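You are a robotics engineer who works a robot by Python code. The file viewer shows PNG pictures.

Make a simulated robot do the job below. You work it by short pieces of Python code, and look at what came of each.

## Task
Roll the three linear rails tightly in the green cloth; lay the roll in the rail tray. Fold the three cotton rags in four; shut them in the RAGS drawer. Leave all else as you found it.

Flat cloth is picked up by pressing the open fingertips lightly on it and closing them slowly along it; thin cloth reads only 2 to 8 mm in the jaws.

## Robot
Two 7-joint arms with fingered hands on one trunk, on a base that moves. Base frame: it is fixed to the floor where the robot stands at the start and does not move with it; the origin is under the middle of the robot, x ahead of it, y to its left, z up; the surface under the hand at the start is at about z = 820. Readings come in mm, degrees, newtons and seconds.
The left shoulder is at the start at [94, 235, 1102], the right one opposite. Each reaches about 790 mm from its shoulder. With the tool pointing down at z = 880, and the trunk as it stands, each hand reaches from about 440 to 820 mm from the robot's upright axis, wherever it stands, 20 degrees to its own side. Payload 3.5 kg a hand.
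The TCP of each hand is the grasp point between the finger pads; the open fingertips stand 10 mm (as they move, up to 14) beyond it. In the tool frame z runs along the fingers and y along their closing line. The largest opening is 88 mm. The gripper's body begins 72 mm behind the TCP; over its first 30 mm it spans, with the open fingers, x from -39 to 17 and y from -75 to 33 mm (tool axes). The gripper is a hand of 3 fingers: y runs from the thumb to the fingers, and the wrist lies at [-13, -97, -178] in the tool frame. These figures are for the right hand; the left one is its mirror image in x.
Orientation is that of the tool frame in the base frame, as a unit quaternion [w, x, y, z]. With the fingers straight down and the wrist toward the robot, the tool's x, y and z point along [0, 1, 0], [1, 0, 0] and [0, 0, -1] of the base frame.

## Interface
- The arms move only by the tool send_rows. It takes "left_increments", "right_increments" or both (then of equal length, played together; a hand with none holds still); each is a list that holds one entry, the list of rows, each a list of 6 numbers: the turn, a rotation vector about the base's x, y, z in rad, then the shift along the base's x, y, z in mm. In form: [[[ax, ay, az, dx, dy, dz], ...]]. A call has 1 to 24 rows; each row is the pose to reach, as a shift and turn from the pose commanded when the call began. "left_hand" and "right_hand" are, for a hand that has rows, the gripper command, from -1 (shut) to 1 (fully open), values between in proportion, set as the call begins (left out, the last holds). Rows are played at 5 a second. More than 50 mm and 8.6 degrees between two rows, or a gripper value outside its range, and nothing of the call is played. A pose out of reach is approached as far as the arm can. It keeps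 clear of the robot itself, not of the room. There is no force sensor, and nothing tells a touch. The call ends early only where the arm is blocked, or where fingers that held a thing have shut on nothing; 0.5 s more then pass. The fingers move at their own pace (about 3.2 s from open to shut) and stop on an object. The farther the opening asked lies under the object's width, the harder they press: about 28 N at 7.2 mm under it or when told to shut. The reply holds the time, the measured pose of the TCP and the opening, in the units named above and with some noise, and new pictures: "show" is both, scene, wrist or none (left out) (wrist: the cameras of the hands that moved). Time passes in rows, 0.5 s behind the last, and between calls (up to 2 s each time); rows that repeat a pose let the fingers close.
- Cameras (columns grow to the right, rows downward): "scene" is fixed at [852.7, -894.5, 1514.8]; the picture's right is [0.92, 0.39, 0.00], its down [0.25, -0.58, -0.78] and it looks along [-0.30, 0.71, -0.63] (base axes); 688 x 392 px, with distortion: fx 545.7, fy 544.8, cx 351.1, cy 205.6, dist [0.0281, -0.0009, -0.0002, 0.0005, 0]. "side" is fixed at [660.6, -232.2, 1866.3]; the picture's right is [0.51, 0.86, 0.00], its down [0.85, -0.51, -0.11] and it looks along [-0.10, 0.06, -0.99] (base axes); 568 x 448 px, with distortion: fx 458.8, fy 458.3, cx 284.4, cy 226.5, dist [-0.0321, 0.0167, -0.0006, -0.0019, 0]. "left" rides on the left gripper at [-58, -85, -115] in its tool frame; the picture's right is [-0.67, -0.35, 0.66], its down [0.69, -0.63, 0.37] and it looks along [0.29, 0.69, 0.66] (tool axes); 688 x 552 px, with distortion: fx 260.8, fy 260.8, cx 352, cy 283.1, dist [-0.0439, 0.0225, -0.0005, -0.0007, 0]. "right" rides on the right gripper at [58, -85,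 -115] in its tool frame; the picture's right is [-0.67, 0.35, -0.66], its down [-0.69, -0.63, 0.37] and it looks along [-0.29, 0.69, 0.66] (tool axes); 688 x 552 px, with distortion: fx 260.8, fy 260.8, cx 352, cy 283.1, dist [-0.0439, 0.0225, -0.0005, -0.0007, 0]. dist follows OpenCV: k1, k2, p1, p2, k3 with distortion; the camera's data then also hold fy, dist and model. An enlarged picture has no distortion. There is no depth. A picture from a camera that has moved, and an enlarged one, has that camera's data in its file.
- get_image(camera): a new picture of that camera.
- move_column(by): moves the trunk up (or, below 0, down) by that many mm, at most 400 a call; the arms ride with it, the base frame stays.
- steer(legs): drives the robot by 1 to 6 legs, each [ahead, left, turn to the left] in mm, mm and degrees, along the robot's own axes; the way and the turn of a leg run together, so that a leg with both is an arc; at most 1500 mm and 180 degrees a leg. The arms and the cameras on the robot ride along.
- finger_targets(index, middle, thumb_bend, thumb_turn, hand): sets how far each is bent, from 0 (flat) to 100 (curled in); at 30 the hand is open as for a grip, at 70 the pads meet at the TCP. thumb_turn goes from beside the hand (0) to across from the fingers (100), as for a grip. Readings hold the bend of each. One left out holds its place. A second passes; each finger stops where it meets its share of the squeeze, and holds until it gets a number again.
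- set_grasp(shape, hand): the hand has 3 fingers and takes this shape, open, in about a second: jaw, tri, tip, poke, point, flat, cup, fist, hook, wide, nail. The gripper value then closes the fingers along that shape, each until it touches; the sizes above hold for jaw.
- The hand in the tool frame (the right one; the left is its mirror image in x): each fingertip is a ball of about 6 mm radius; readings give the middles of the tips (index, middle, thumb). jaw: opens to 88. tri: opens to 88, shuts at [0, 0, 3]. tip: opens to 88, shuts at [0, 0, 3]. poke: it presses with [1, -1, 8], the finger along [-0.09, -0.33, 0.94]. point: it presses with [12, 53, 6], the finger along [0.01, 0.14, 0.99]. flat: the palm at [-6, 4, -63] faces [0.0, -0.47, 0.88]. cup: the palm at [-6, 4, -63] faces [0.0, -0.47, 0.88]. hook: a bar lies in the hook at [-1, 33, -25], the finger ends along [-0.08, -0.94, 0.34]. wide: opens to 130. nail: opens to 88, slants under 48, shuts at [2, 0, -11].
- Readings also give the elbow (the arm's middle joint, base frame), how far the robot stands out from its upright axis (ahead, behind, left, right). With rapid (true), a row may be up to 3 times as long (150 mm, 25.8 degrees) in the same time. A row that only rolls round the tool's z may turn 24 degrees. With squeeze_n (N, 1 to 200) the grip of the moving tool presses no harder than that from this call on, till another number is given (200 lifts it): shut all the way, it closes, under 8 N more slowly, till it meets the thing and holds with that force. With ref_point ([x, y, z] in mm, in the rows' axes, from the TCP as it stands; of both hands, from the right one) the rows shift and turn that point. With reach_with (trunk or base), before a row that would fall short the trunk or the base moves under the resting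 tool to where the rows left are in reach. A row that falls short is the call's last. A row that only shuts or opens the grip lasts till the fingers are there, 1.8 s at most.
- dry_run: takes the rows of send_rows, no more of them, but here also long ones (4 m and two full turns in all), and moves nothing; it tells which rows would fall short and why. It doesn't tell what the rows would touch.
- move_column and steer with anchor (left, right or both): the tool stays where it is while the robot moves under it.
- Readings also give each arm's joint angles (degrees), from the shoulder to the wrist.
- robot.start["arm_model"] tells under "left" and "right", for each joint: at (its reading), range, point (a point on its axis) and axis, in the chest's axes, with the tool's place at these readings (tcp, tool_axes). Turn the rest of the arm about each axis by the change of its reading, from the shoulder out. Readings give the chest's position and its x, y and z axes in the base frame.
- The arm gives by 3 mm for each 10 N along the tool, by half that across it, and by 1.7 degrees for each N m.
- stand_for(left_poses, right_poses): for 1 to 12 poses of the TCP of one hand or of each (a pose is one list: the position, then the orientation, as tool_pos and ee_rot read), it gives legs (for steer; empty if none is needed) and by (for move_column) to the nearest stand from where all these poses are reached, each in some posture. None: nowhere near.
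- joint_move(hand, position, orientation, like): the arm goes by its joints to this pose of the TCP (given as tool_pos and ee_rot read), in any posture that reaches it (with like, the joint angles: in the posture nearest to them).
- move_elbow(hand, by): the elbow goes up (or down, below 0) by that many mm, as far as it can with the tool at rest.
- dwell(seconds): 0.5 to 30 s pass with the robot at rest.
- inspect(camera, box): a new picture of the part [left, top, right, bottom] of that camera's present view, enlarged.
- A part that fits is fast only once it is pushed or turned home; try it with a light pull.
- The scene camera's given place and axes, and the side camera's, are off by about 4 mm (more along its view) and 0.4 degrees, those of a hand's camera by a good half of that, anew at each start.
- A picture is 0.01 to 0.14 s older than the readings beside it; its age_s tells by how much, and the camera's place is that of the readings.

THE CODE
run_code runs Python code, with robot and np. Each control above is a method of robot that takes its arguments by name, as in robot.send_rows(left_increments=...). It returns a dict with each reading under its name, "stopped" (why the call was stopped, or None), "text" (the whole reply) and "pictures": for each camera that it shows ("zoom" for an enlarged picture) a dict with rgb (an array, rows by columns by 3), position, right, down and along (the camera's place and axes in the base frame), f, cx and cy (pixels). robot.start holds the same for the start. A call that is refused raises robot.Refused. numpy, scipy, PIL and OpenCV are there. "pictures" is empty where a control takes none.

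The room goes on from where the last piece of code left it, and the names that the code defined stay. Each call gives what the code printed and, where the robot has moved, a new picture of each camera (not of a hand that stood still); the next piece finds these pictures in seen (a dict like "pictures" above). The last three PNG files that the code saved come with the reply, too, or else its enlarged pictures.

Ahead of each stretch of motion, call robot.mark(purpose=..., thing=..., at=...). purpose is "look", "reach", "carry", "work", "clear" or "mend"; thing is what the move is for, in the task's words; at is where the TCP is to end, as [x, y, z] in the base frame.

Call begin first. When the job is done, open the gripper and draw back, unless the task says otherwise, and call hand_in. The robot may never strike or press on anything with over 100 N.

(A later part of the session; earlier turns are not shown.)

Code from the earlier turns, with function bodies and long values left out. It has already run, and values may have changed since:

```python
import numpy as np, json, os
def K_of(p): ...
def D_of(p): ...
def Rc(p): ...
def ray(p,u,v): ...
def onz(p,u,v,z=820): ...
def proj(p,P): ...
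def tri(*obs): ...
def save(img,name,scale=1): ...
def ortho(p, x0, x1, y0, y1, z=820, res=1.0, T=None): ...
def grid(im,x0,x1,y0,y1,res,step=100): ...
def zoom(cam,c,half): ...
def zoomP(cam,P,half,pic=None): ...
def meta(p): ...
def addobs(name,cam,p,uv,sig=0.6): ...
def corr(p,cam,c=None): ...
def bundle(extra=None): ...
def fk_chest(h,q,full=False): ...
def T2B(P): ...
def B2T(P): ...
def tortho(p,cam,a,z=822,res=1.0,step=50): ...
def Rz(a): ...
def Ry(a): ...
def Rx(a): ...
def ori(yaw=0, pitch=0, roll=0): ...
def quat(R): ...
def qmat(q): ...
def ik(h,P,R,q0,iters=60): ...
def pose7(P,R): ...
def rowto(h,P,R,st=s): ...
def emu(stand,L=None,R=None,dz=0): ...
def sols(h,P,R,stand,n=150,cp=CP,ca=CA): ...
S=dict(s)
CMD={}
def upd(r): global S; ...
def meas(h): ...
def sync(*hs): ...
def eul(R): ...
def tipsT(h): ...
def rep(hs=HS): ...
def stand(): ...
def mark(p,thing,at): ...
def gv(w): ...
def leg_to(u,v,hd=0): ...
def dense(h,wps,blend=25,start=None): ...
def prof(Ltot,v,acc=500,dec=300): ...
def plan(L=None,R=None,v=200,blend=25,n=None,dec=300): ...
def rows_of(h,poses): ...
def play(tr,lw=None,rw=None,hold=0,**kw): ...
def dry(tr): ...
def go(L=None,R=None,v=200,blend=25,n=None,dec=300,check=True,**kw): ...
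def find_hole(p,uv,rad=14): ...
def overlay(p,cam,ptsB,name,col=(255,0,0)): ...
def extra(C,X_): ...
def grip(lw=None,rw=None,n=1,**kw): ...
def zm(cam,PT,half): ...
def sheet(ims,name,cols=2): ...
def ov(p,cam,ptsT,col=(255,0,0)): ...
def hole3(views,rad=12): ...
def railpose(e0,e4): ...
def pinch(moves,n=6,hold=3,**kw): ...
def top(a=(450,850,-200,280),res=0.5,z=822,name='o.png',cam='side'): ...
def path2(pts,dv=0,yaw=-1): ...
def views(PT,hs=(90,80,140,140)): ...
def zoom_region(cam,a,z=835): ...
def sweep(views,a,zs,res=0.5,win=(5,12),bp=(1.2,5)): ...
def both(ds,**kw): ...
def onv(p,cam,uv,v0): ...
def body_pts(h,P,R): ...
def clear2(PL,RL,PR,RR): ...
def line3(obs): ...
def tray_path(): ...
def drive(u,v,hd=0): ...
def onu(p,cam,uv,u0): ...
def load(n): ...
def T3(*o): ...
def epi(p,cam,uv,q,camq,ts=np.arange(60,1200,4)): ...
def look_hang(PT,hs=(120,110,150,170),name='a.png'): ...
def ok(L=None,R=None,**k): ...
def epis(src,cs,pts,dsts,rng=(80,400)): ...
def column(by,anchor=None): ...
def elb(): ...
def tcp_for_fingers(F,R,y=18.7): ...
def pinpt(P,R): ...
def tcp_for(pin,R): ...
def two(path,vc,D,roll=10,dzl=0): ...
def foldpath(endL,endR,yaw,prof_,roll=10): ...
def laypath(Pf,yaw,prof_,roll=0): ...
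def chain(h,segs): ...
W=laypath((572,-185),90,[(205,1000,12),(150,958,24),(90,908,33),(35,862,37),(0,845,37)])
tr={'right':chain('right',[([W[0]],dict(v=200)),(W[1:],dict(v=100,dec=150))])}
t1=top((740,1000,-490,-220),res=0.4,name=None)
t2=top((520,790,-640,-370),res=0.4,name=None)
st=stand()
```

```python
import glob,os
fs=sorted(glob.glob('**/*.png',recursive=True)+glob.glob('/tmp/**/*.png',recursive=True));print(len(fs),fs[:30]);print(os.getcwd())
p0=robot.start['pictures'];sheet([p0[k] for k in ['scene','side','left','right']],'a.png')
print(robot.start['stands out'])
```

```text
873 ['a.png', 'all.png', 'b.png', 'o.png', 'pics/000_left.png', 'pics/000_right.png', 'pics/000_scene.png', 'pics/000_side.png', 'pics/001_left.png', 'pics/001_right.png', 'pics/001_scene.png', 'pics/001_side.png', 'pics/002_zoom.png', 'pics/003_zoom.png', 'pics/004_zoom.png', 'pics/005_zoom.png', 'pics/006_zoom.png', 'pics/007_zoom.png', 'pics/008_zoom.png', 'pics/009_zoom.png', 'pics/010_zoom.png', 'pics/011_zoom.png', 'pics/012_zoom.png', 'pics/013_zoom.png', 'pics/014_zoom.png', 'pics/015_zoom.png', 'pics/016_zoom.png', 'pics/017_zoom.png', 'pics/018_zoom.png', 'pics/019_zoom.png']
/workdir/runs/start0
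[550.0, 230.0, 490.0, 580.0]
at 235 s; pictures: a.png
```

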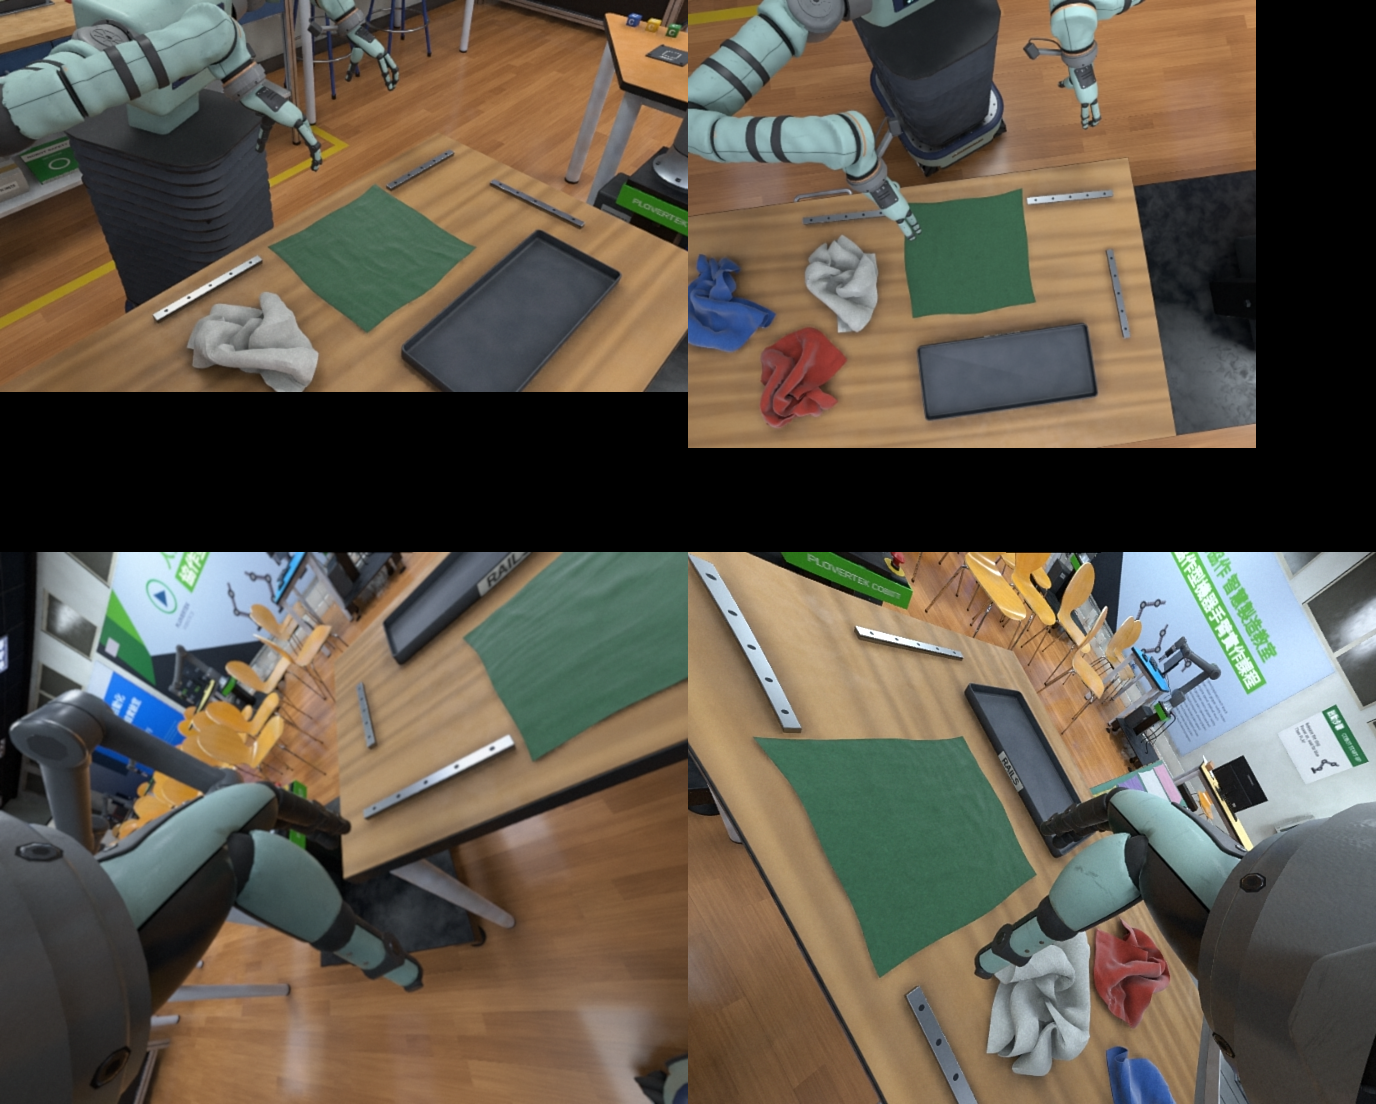

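```python
fl=[f[5:-4] for f in fs if f.startswith('pics/') and (f.endswith('left.png') or f.endswith('right.png'))]
out=[]
for n in fl:
    p=load(n);pos=B2T(p['position'])
    q=proj(p,T2B([480,-300,300]))[0];dirv=(T2B([480,-300,300])-p['position'])@p['along']
    if pos[0]<440 and dirv>0 and 0<q[0]<688 and 0<q[1]<552: out.append(n);print(n,pos.round(),q.round())
if out: sheet([ov(load(n),n.split('_')[1],[[480,-300,300],[480,-300,0],[480,-100,0],[480,-500,0]]) for n in out[:4]],'a.png')
```

```text
042_right [ 438. -165. 1060.] [177. 436.]
047_right [ 437. -164.  965.] [187. 436.]
054_right [ 439. -164.  946.] [189. 436.]
055_right [ 439. -164.  946.] [189. 436.]
073_right [ 439. -164.  967.] [187. 436.]
at 235 s; pictures: a.png
```

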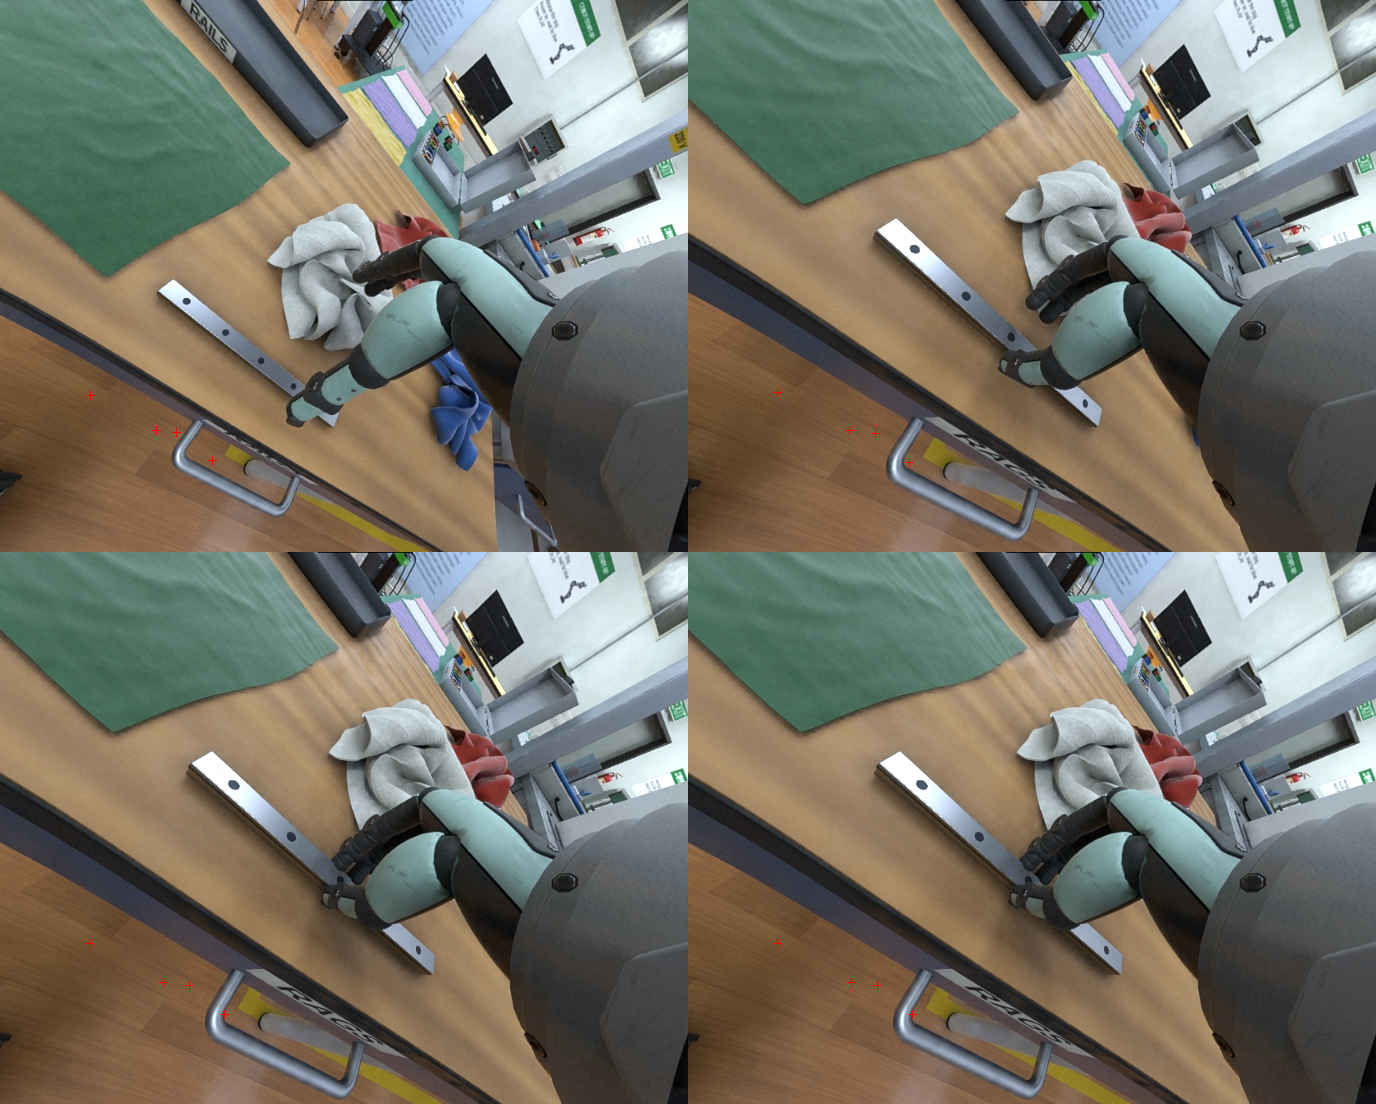

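```python
R=ori(90,35,0);Pe=tcp_for((572,-181,840),R)
go(R=[(Pe,R)],v=50)
mark('clear','grey cotton rag',(640,-265,1010))
grip(rw=22,n=3)
Rr=[Pe+[0,34,3],(Pe+[10,50,60],ori(80,28,5)),(np.array([640,-265,1010.]),ori(35,0,55))]
Lw=[(np.array([790,120,940.]),ori(-5,5,-15)),(np.array([825,-50,905.]),ori(-10,-3,0))]
tr=plan(Lw,Rr,v=200,blend=15,n=20);print([round(clear2(*l,*r)) for l,r in zip(tr['left'],tr['right'])])
if dry(tr):
    play(tr,lw=25);elb()
    t=top((450,720,-400,-100),res=0.5,name=None);a=zm('scene',np.array([570,-250,840.]),90)
    sheet([t,a],'a.png')
```

```text
dry(2 rows): every row is in reach
right joints allow a turn about the tool's z of: [170.0, -250.0]
R t=236.0 [ 572.1 -177.3  841.3] ypr [90.1 34.9 -0.1] dev [ 0.1 -0.9  0.9] w 0.0 bend [71.0, 71.0, 68.0, 100.0] q [  38   55  -52  120   94 -108    8]
right joints allow a turn about the tool's z of: [170.0, -250.0]
R t=237.3 [ 571.9 -177.5  841.3] ypr [90.1 34.9 -0.1] dev [-0.1 -1.1  0.9] w 22.8 bend [60.0, 60.0, 60.0, 100.0] q [  38   55  -52  120   94 -108    8]
[396, 365, 340, 318, 301, 293, 284, 272, 261, 250, 238, 227, 212, 196, 181, 171, 165, 161, 158, 157]
dry(20 rows): every row is in reach
left joints allow a turn about the tool's z of: [60.0, -30.0]
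right joints allow a turn about the tool's z of: [120.0, -20.0]
L t=242.4 [825.2 -50.2 905.9] ypr [-10.1  -2.8   0.1] dev [ 0.2 -0.2  0.9] w 23.4 bend [59.0, 58.0, 60.0, 100.0] q [ 79   7 -69  56  56 -74  84]
R t=242.4 [ 639.8 -265.2 1010.8] ypr [35.1 -0.2 54.8] dev [-0.2 -0.2  0.8] w 22.8 bend [60.0, 60.0, 60.0, 100.0] q [ 22  68 -12  88 158 -93  15]
elbows [[566.0, 222.0, 1118.0], [358.0, -459.0, 1097.0]]
at 242 s; pictures: scene, right, left, side, a.png
```

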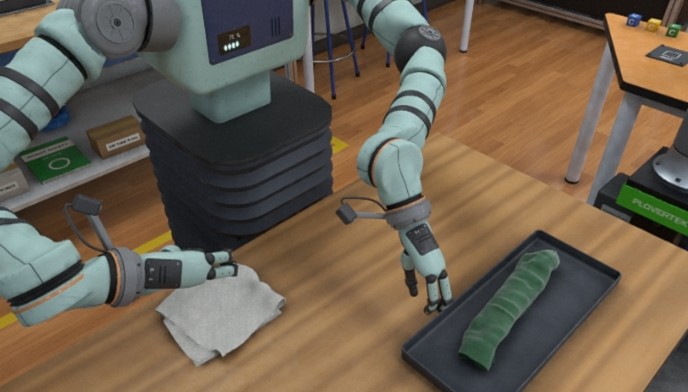

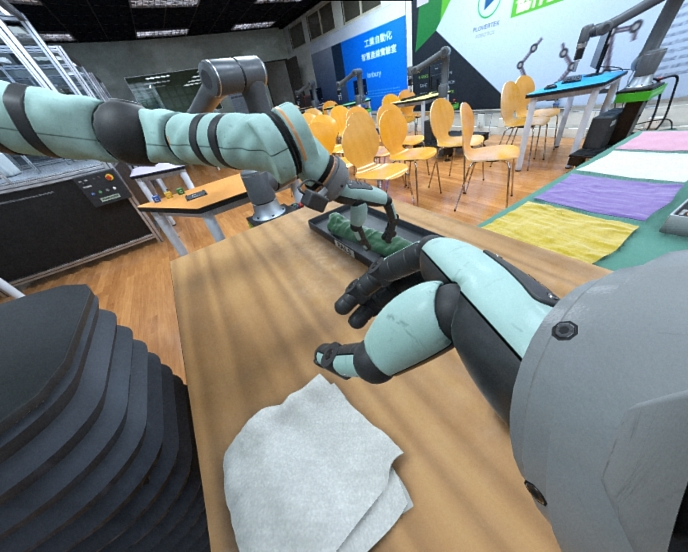

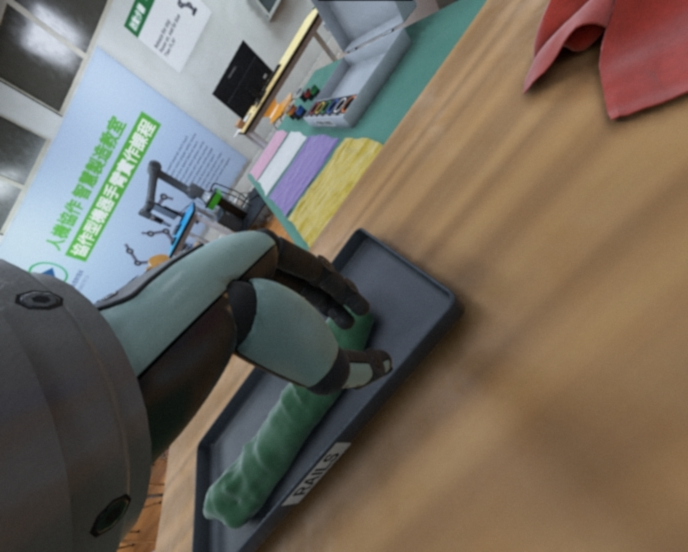

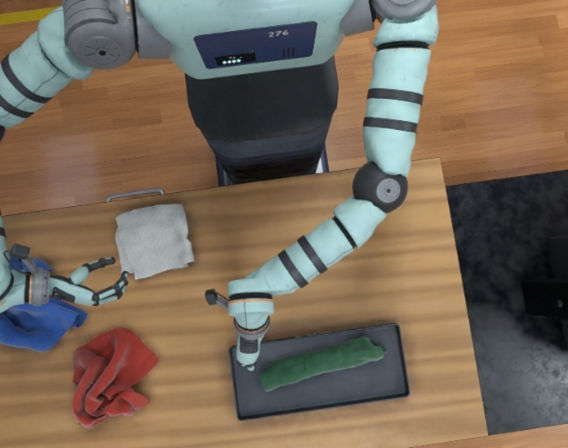

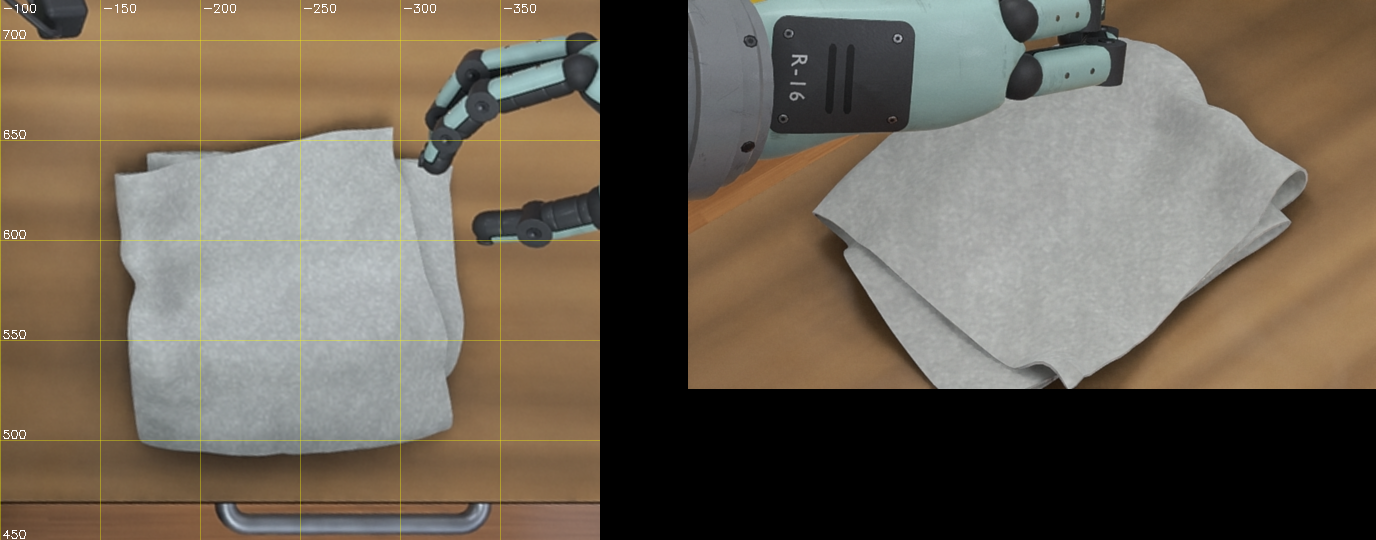

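```python
mark('reach','red cotton rag (corner)',(837,-285,905))
drive(240,-180,0);elb()
Pr=np.array([840,-280,822.])
c=zm('side',Pr,50);b=zm('left',Pr,110);d=zm('right',np.array([850,-340,830.]),110)
t=top((760,960,-420,-220),res=0.35,name=None)
sheet([c,b,d,t],'a.png')
```

```text
stand [ 243.118 -179.53     0.144]
L t=244.8 [ 838.9 -278.3  905.7] ypr [-9.7 -2.8  0.2] dev [ 0.2 -0.2  0.9] w 23.4 bend [59.0, 58.0, 60.0, 100.0] q [ 79   7 -69  56  56 -74  84]
R t=244.8 [ 655.1 -494.5 1010.4] ypr [35.6 -0.2 54.9] dev [-0.2 -0.2  0.8] w 22.8 bend [60.0, 60.0, 60.0, 100.0] q [ 22  68 -12  88 158 -93  15]
elbows [[579.0, -7.0, 1118.0], [374.0, -690.0, 1096.0]]
at 245 s; pictures: scene, right, left, side, a.png
```

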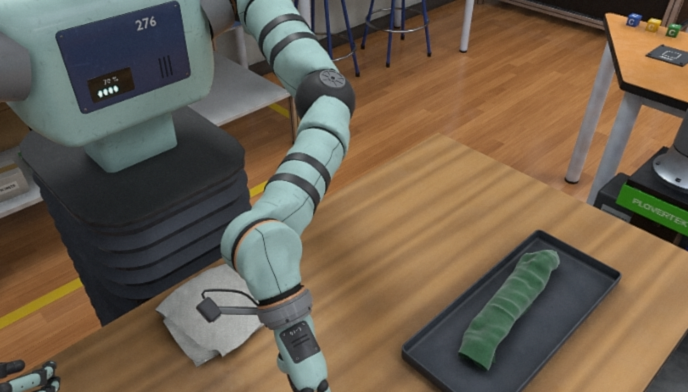

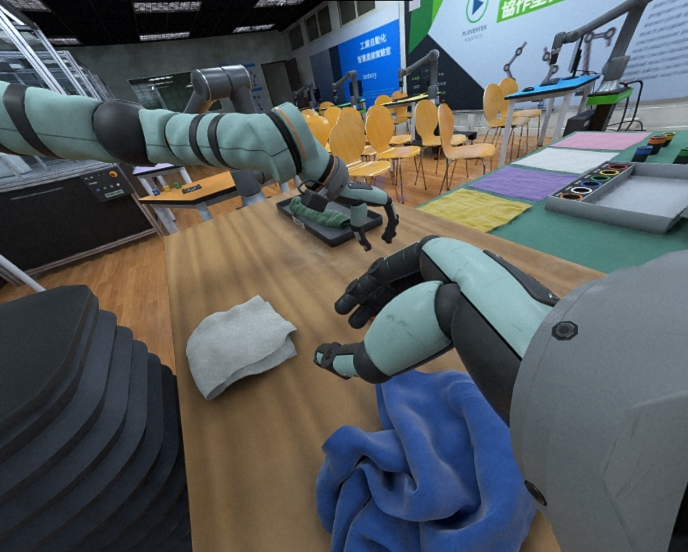

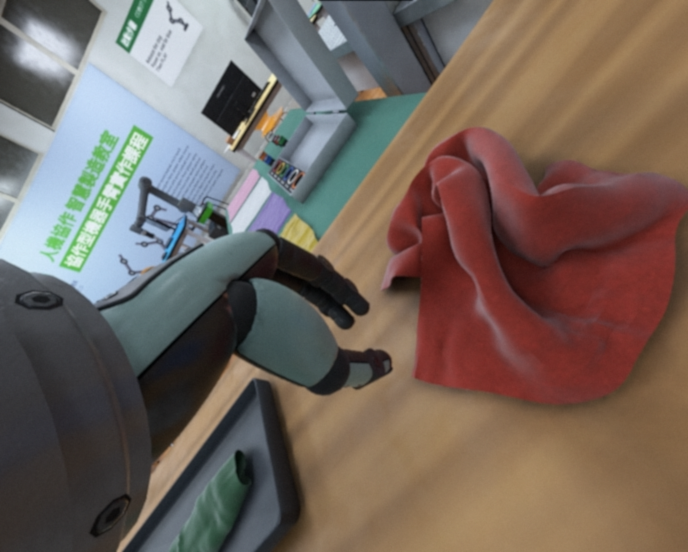

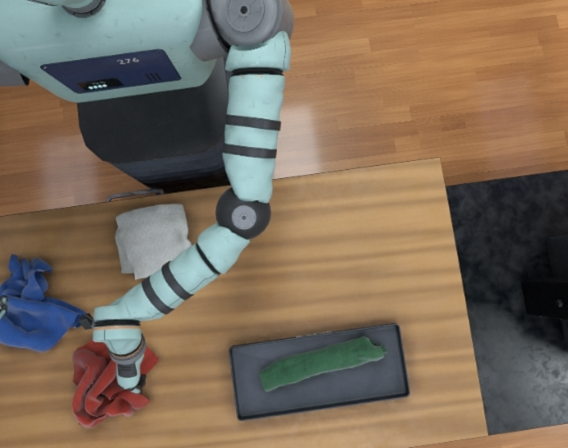

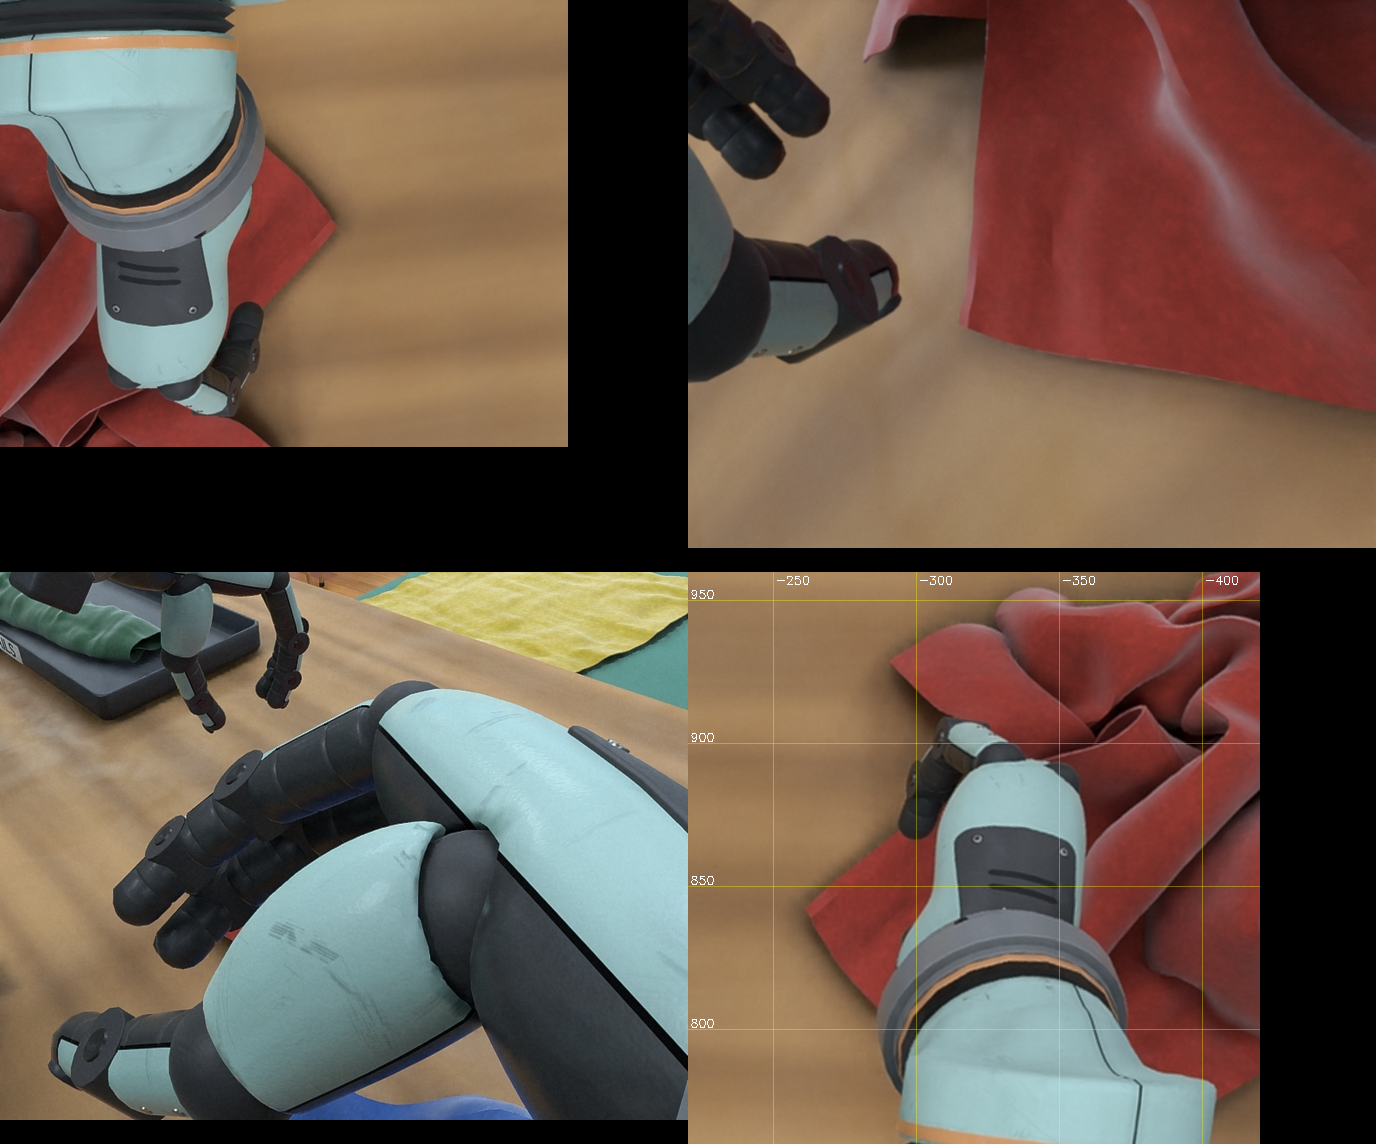

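```python
print(T3((b,'left',(272,324)),(c,'side',(335,225))))
def onzT(p,cam,uv,z=822): return B2T(onz(corr(p,cam),uv[0],uv[1],z))
for uv in [(272,324),(283,250),(288,150),(297,40),(350,352),(480,372),(600,395)]: print(uv,onzT(b,'left',uv).round(1))
```

```text
(array([ 840.8, -259.3,  829. ]), array([0., 0.]))
(272, 324) [ 844.5 -257.   822. ]
(283, 250) [ 856.  -272.4  822. ]
(288, 150) [ 875.1 -292.8  822. ]
(297, 40) [ 897.6 -318.5  822. ]
(350, 352) [ 825.2 -268.1  822. ]
(480, 372) [ 802.6 -287.   822. ]
(600, 395) [ 785.1 -300.6  822. ]
at 245 s; pictures: none, as the robot has not moved
```

```python
R=ori(-8,0,0);Pc=np.array([838.5,-287.5,829.2])
tr=plan(L=[(Pc+[0,0,30],R),(Pc+[0,0,5],R)],v=120)
tr['left']+=[(Pc+[0,0,1.5],R),(Pc,R)]
if dry(tr):
    mark('reach','red cotton rag (corner)',Pc)
    play(tr);print(tipsT('left'))
    pinch({'left':(0,0,0)},n=4,hold=3);print(tipsT('left'))
    b=zm('left',Pc,110);d=zm('right',Pc,50);c=zm('side',Pc,50)
    sheet([b,d,c],'a.png')
```

```text
dry(7 rows): every row is in reach
left joints allow a turn about the tool's z of: [30.0, -10.0]
L t=246.7 [ 839.4 -287.8  831. ] ypr [-7.9  0.4 -0. ] dev [ 0.9 -0.3  1.8] w 23.8 bend [59.0, 59.0, 60.0, 100.0] q [ 79  -6 -79  30  61 -57  76]
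[[ 856.12  -295.41   828.476]
 [ 858.692 -281.935  828.564]
 [ 820.758 -284.661  828.436]]
left joints allow a turn about the tool's z of: [30.0, -10.0]
L t=249.6 [ 839.4 -287.5  830.1] ypr [-7.9  0.4 -0. ] dev [ 0.9 -0.   0.9] w 0.0 bend [71.0, 72.0, 70.0, 100.0] q [ 79  -6 -79  30  61 -57  76]
[[ 838.844 -292.808  827.401]
 [ 840.037 -276.922  828.   ]
 [ 843.263 -285.747  828.773]]
at 250 s; pictures: scene, left, side, a.png
```

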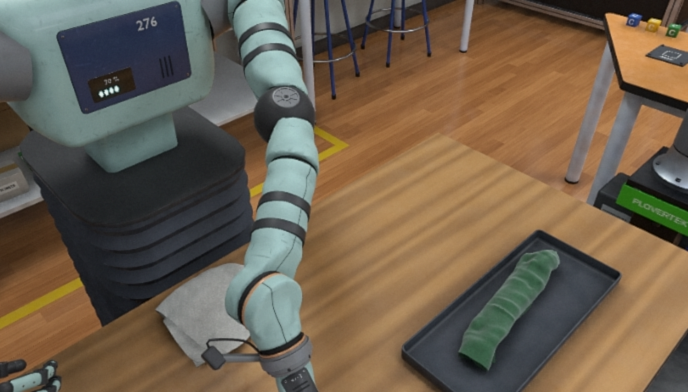

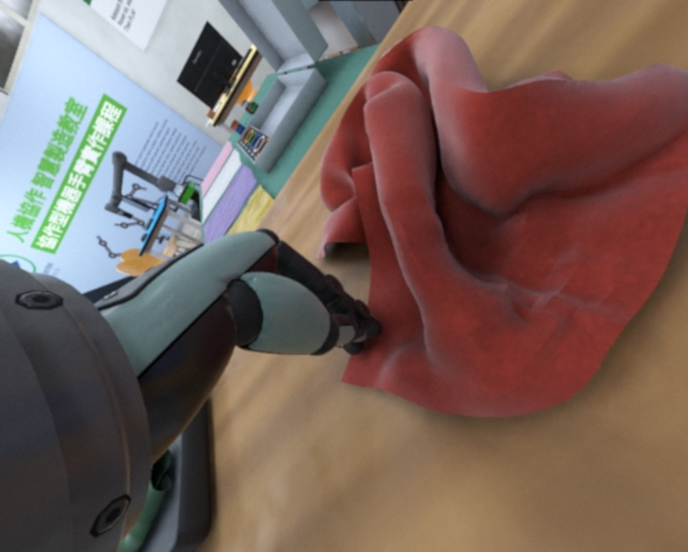

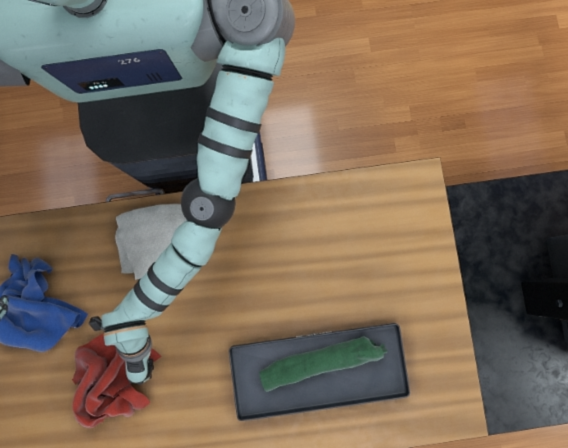

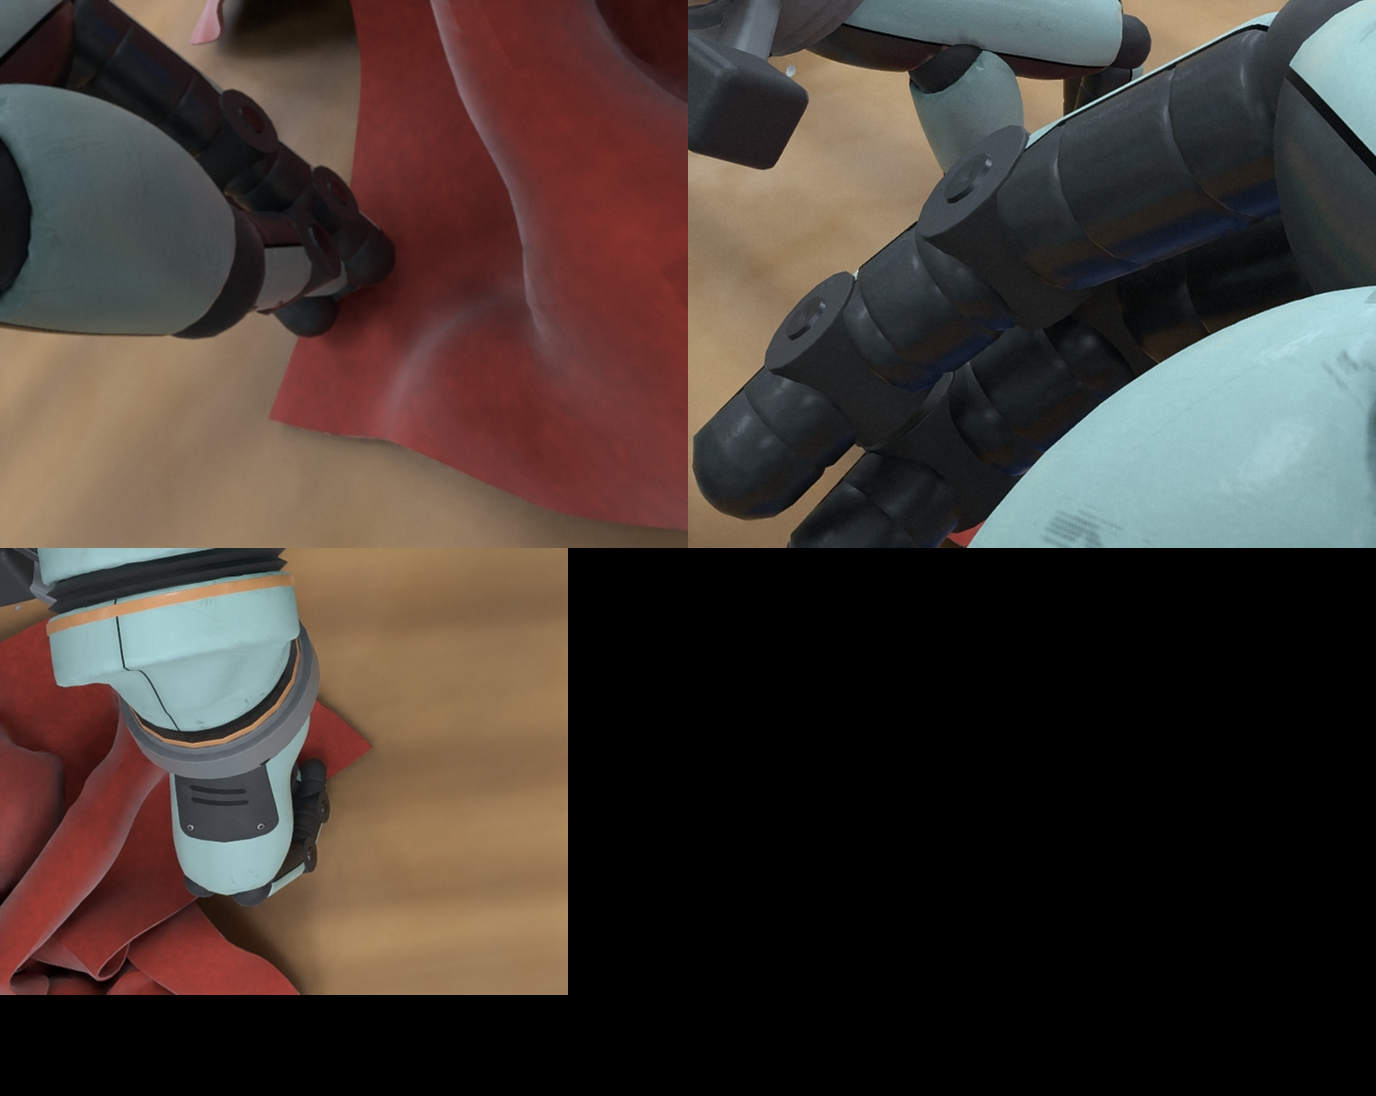

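```python
print(T3((b,'left',(270,417)),(c,'side',(373,199))))
for uv in [(270,417),(297,338),(353,180),(361,75),(330,432),(385,440),(540,505)]: print(uv,onzT(b,'left',uv).round(1))
print(S['left_fingertips'])
```

```text
(array([ 834.9, -254.3,  822.2]), array([0.1, 0.1]))
(270, 417) [ 835.1 -254.3  822. ]
(297, 338) [ 842.5 -268.2  822. ]
(353, 180) [ 857.8 -298.   822. ]
(361, 75) [ 875.4 -314.5  822. ]
(330, 432) [ 823.1 -264.2  822. ]
(385, 440) [ 814.2 -272.7  822. ]
(540, 505) [ 789.7 -288.3  822. ]
[[-5.3, 0.2, 2.7], [10.6, -0.8, 2.1], [2.3, 3.6, 1.3]]
at 250 s; pictures: none, as the robot has not moved
```

```python
R=ori(-12,-2.5,0);Pc=np.array([827.5,-285.5,828.2]);P0,R0_=CMD['left']
mark('mend','red cotton rag (corner)',Pc)
rows=[(P0+[0,0,8],R0_),(0.5*(P0+Pc)+[0,0,12],R),(Pc+[0,0,12],R),(Pc+[0,0,11],R),(Pc+[0,0,9],R),(Pc+[0,0,5],R),(Pc+[0,0,2],R),(Pc,R)]
play({'left':rows},lw=27);print(tipsT('left'))
b=zm('left',Pc,110);save(b['rgb'],'a.png')
```

```text
left joints allow a turn about the tool's z of: [30.0, -20.0]
L t=252.1 [ 826.9 -285.8  831.5] ypr [-12.   -2.1   0.1] dev [-0.6 -0.3  3.3] w 26.6 bend [58.0, 58.0, 58.0, 100.0] q [ 78   1 -84  44  58 -58  83]
[[ 844.618 -294.213  829.794]
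 [ 848.051 -280.526  829.329]
 [ 808.128 -281.768  828.493]]
Traceback (most recent call last):
  File "code131", line 5, in <module>
    b=zm('left',Pc,110);save(b['rgb'],'a.png')
  File "code22", line 4, in zm
    return zoom(cam,proj(corr(p,cam),T2B(PT))[0],half)
  File "code7", line 5, in zoom
    H,W=P0[cam]['rgb'].shape[:2]
        ~~^^^^^
IndexError: only integers, slices (`:`), ellipsis (`...`), numpy.newaxis (`None`) and integer or boolean arrays are valid indices
at 252 s; pictures: scene, left, side
```

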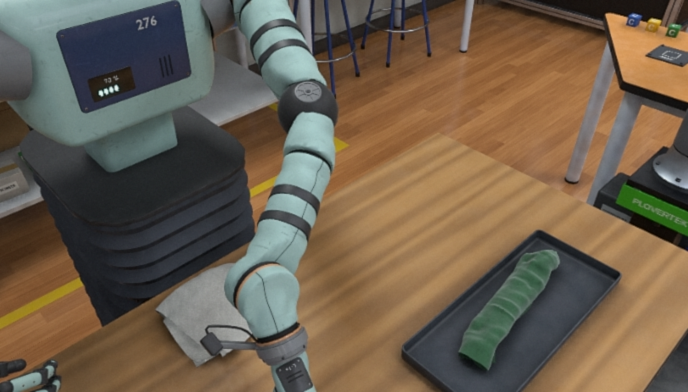

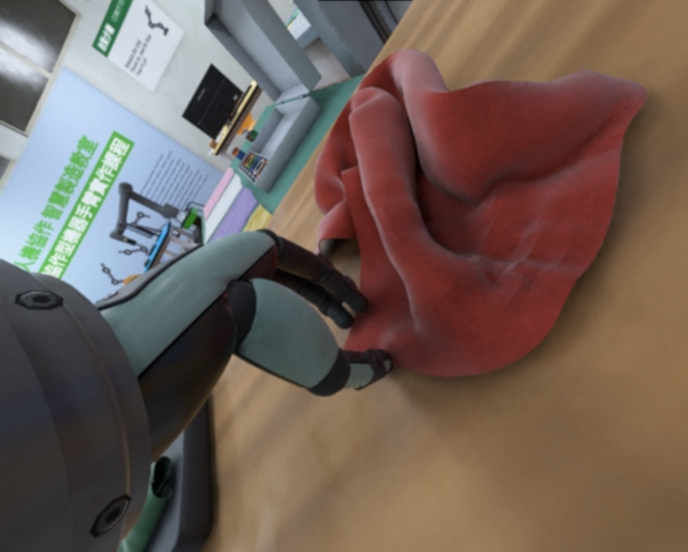

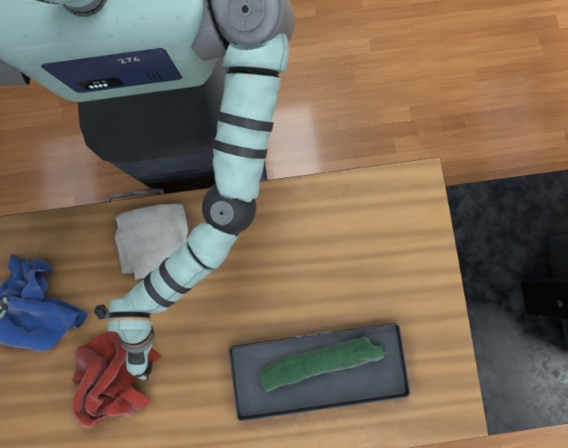

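```python
P0=robot.start['pictures']
R=ori(-12,-0.8,0);Pc=np.array([828,-286.5,827.8])
mark('reach','red cotton rag (corner)',Pc)
play({'left':[(Pc,R)]*8},lw=0);print(tipsT('left'),S['left_fingertips'])
b=zm('left',Pc,110);c=zm('side',Pc,50);sheet([b,c],'a.png')
```

```text
left joints allow a turn about the tool's z of: [30.0, -20.0]
L t=254.2 [ 828.1 -287.1  830.6] ypr [-11.9  -0.7  -0.2] dev [ 0.1 -0.6  2.8] w 0.0 bend [72.0, 72.0, 70.0, 100.0] q [ 79   0 -83  41  60 -57  80]
[[ 825.595 -292.898  828.609]
 [ 828.6   -277.799  826.848]
 [ 830.247 -286.827  828.921]] [[-6.2, -1.3, 2.0], [9.2, -1.5, 3.7], [0.7, 2.0, 1.7]]
at 254 s; pictures: scene, left, side, a.png
```

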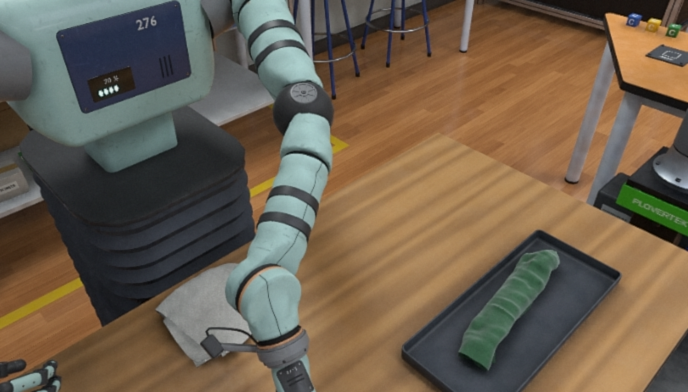

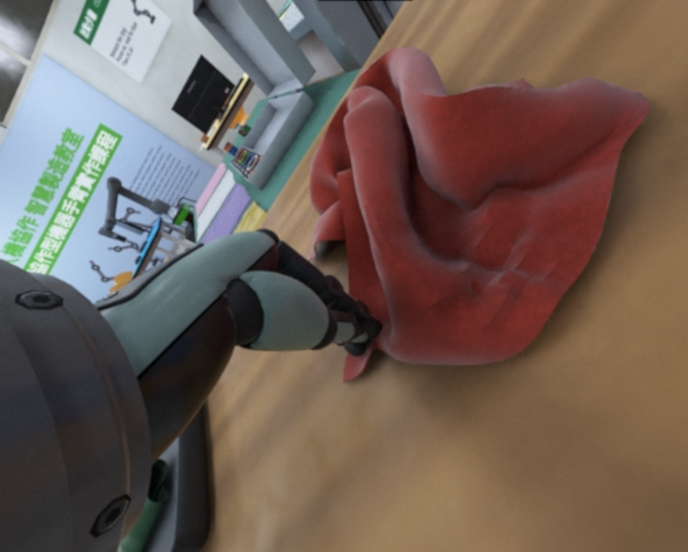

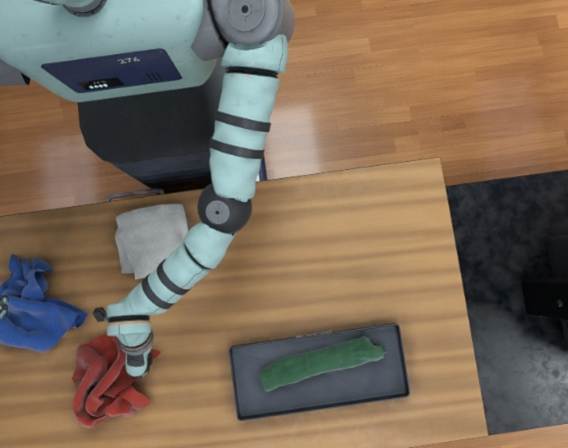

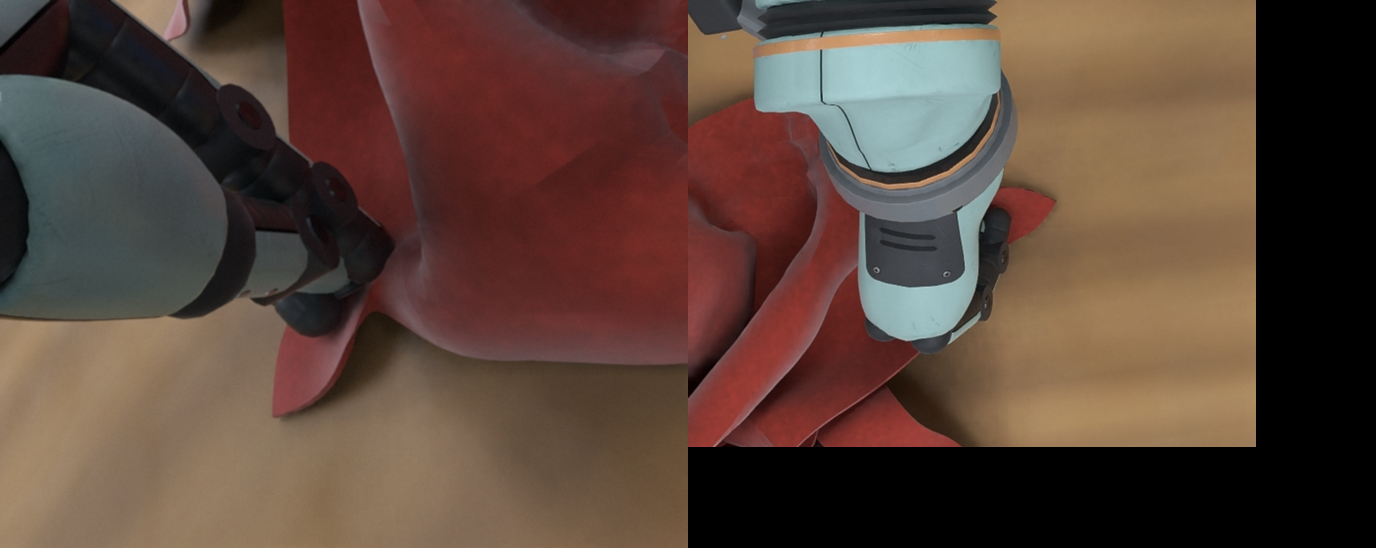

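```python
mark('work','red cotton rag (lift by a corner)',Pc+[0,0,30])
go(L=[Pc+[-3,0,32]],v=60);print(S['left_fingertips'])
b=zm('left',Pc+[0,0,25],110);c=zm('side',Pc,50);a=zm('scene',Pc+[0,0,40],50);sheet([b,c,a],'a.png')
```

```text
dry(4 rows): every row is in reach
left joints allow a turn about the tool's z of: [50.0, -30.0]
L t=255.6 [ 825.2 -286.6  860.4] ypr [-11.9  -0.6  -0.1] dev [ 0.2 -0.1  0.6] w 0.0 bend [70.0, 72.0, 70.0, 100.0] q [ 81   4 -81  50  61 -63  83]
[[-5.7, 2.2, 3.8], [9.0, 0.3, 2.1], [1.2, 0.3, 0.2]]
at 256 s; pictures: scene, left, side, a.png
```

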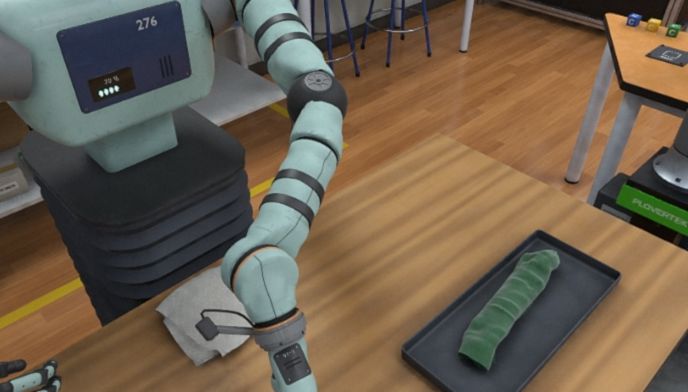

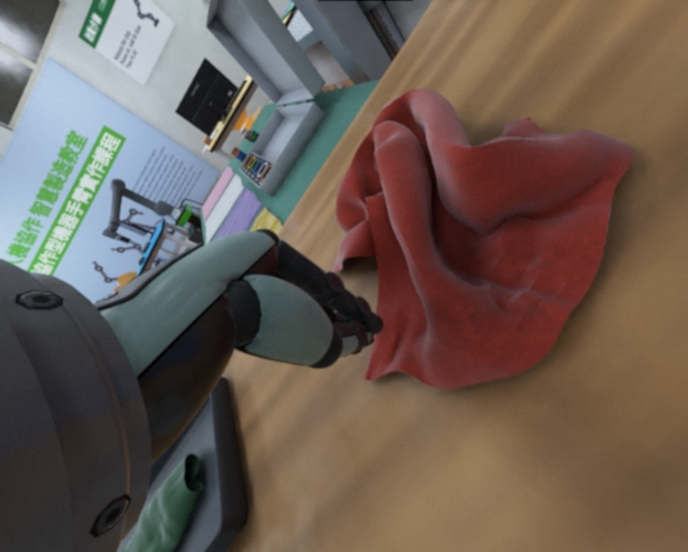

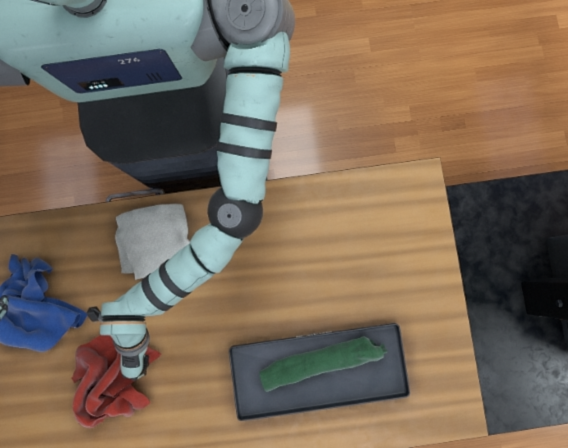

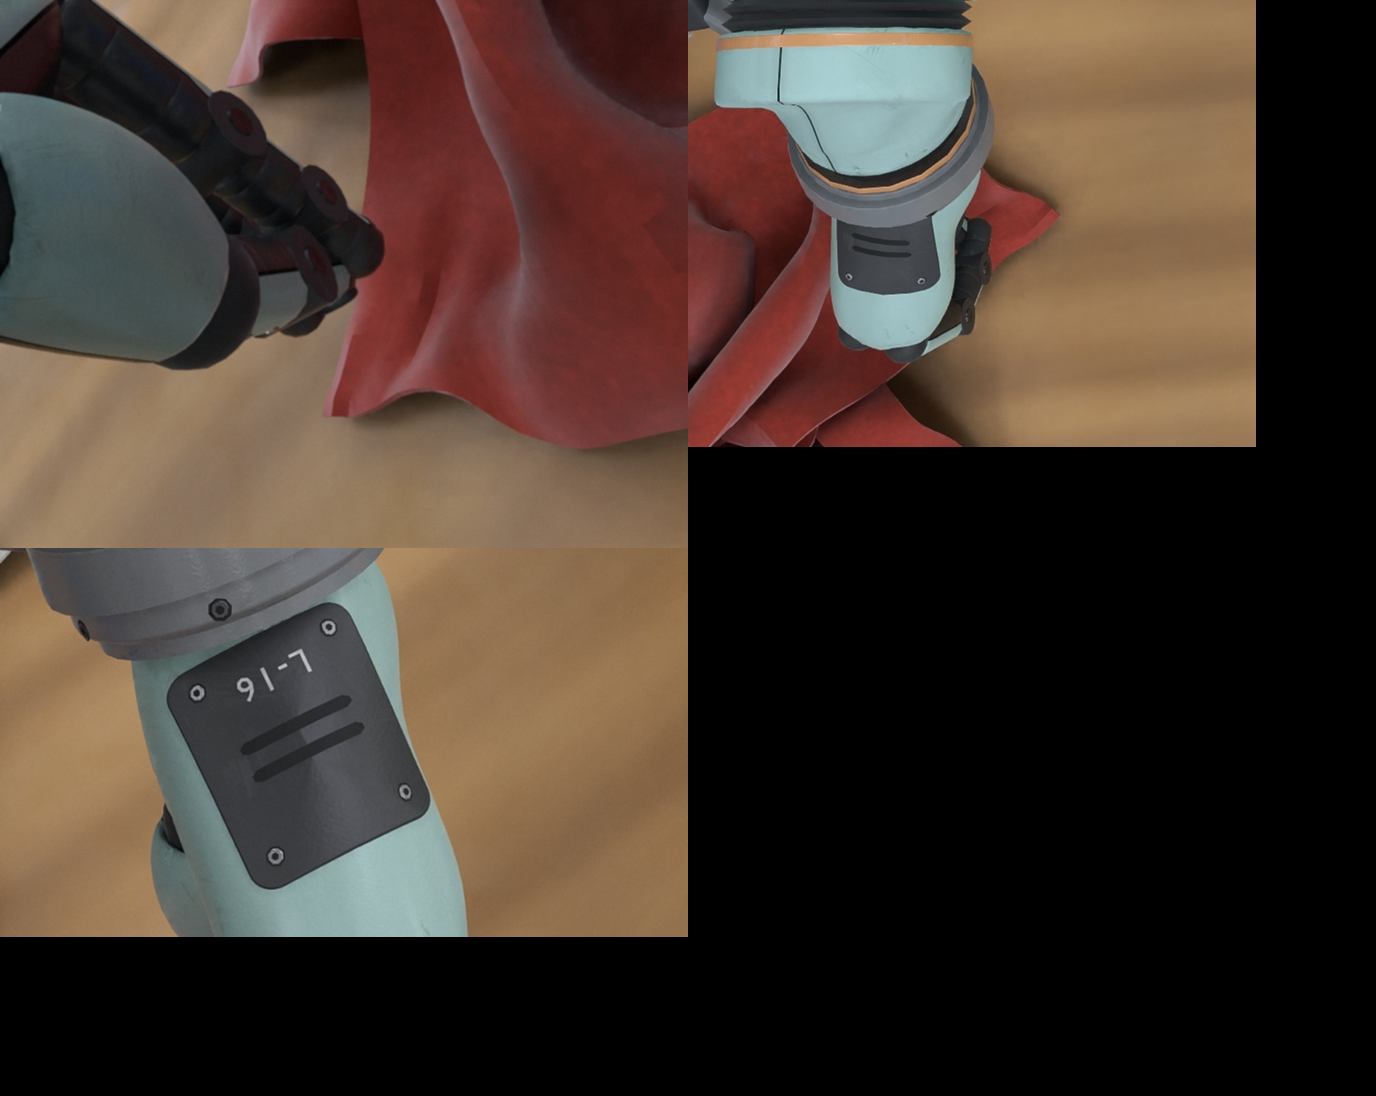

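```python
print('tip',T3((b,'left',(323,415)),(c,'side',(372,214))))
print('arch',T3((b,'left',(425,391)),(c,'side',(315,186))))
for uv,z in [((323,415),824),((345,345),822),((366,200),822),((370,100),822),((360,413),822),((425,391),832),((440,330),830),((450,260),826),((520,435),822),((580,449),822),((670,432),822),((520,260),835)]: print(uv,onzT(b,'left',uv,z).round(1))
for yw in (0,15,30): print(yw,ok(L=[(np.array([826,-292,828.]),ori(yw,-1,0))]))
```

```text
tip (array([ 829.1, -252.8,  827. ]), array([0.1, 0.1]))
arch (array([ 815. , -274.4,  825.4]), array([0.4, 0.4]))
(323, 415) [ 831.3 -251.4  824. ]
(345, 345) [ 839.6 -265.1  822. ]
(366, 200) [ 861.3 -293.1  822. ]
(370, 100) [ 881.1 -313.   822. ]
(360, 413) [ 825.4 -258.1  822. ]
(425, 391) [ 810.9 -276.5  832. ]
(440, 330) [ 817.8 -286.6  830. ]
(450, 260) [ 828.8 -297.7  826. ]
(520, 435) [ 795.7 -282.   822. ]
(580, 449) [ 786.  -288.5  822. ]
(670, 432) [ 776.9 -301.8  822. ]
(520, 260) [ 810.8 -308.6  835. ]
0 True
15 False
30 False
at 256 s; pictures: scene, side
```

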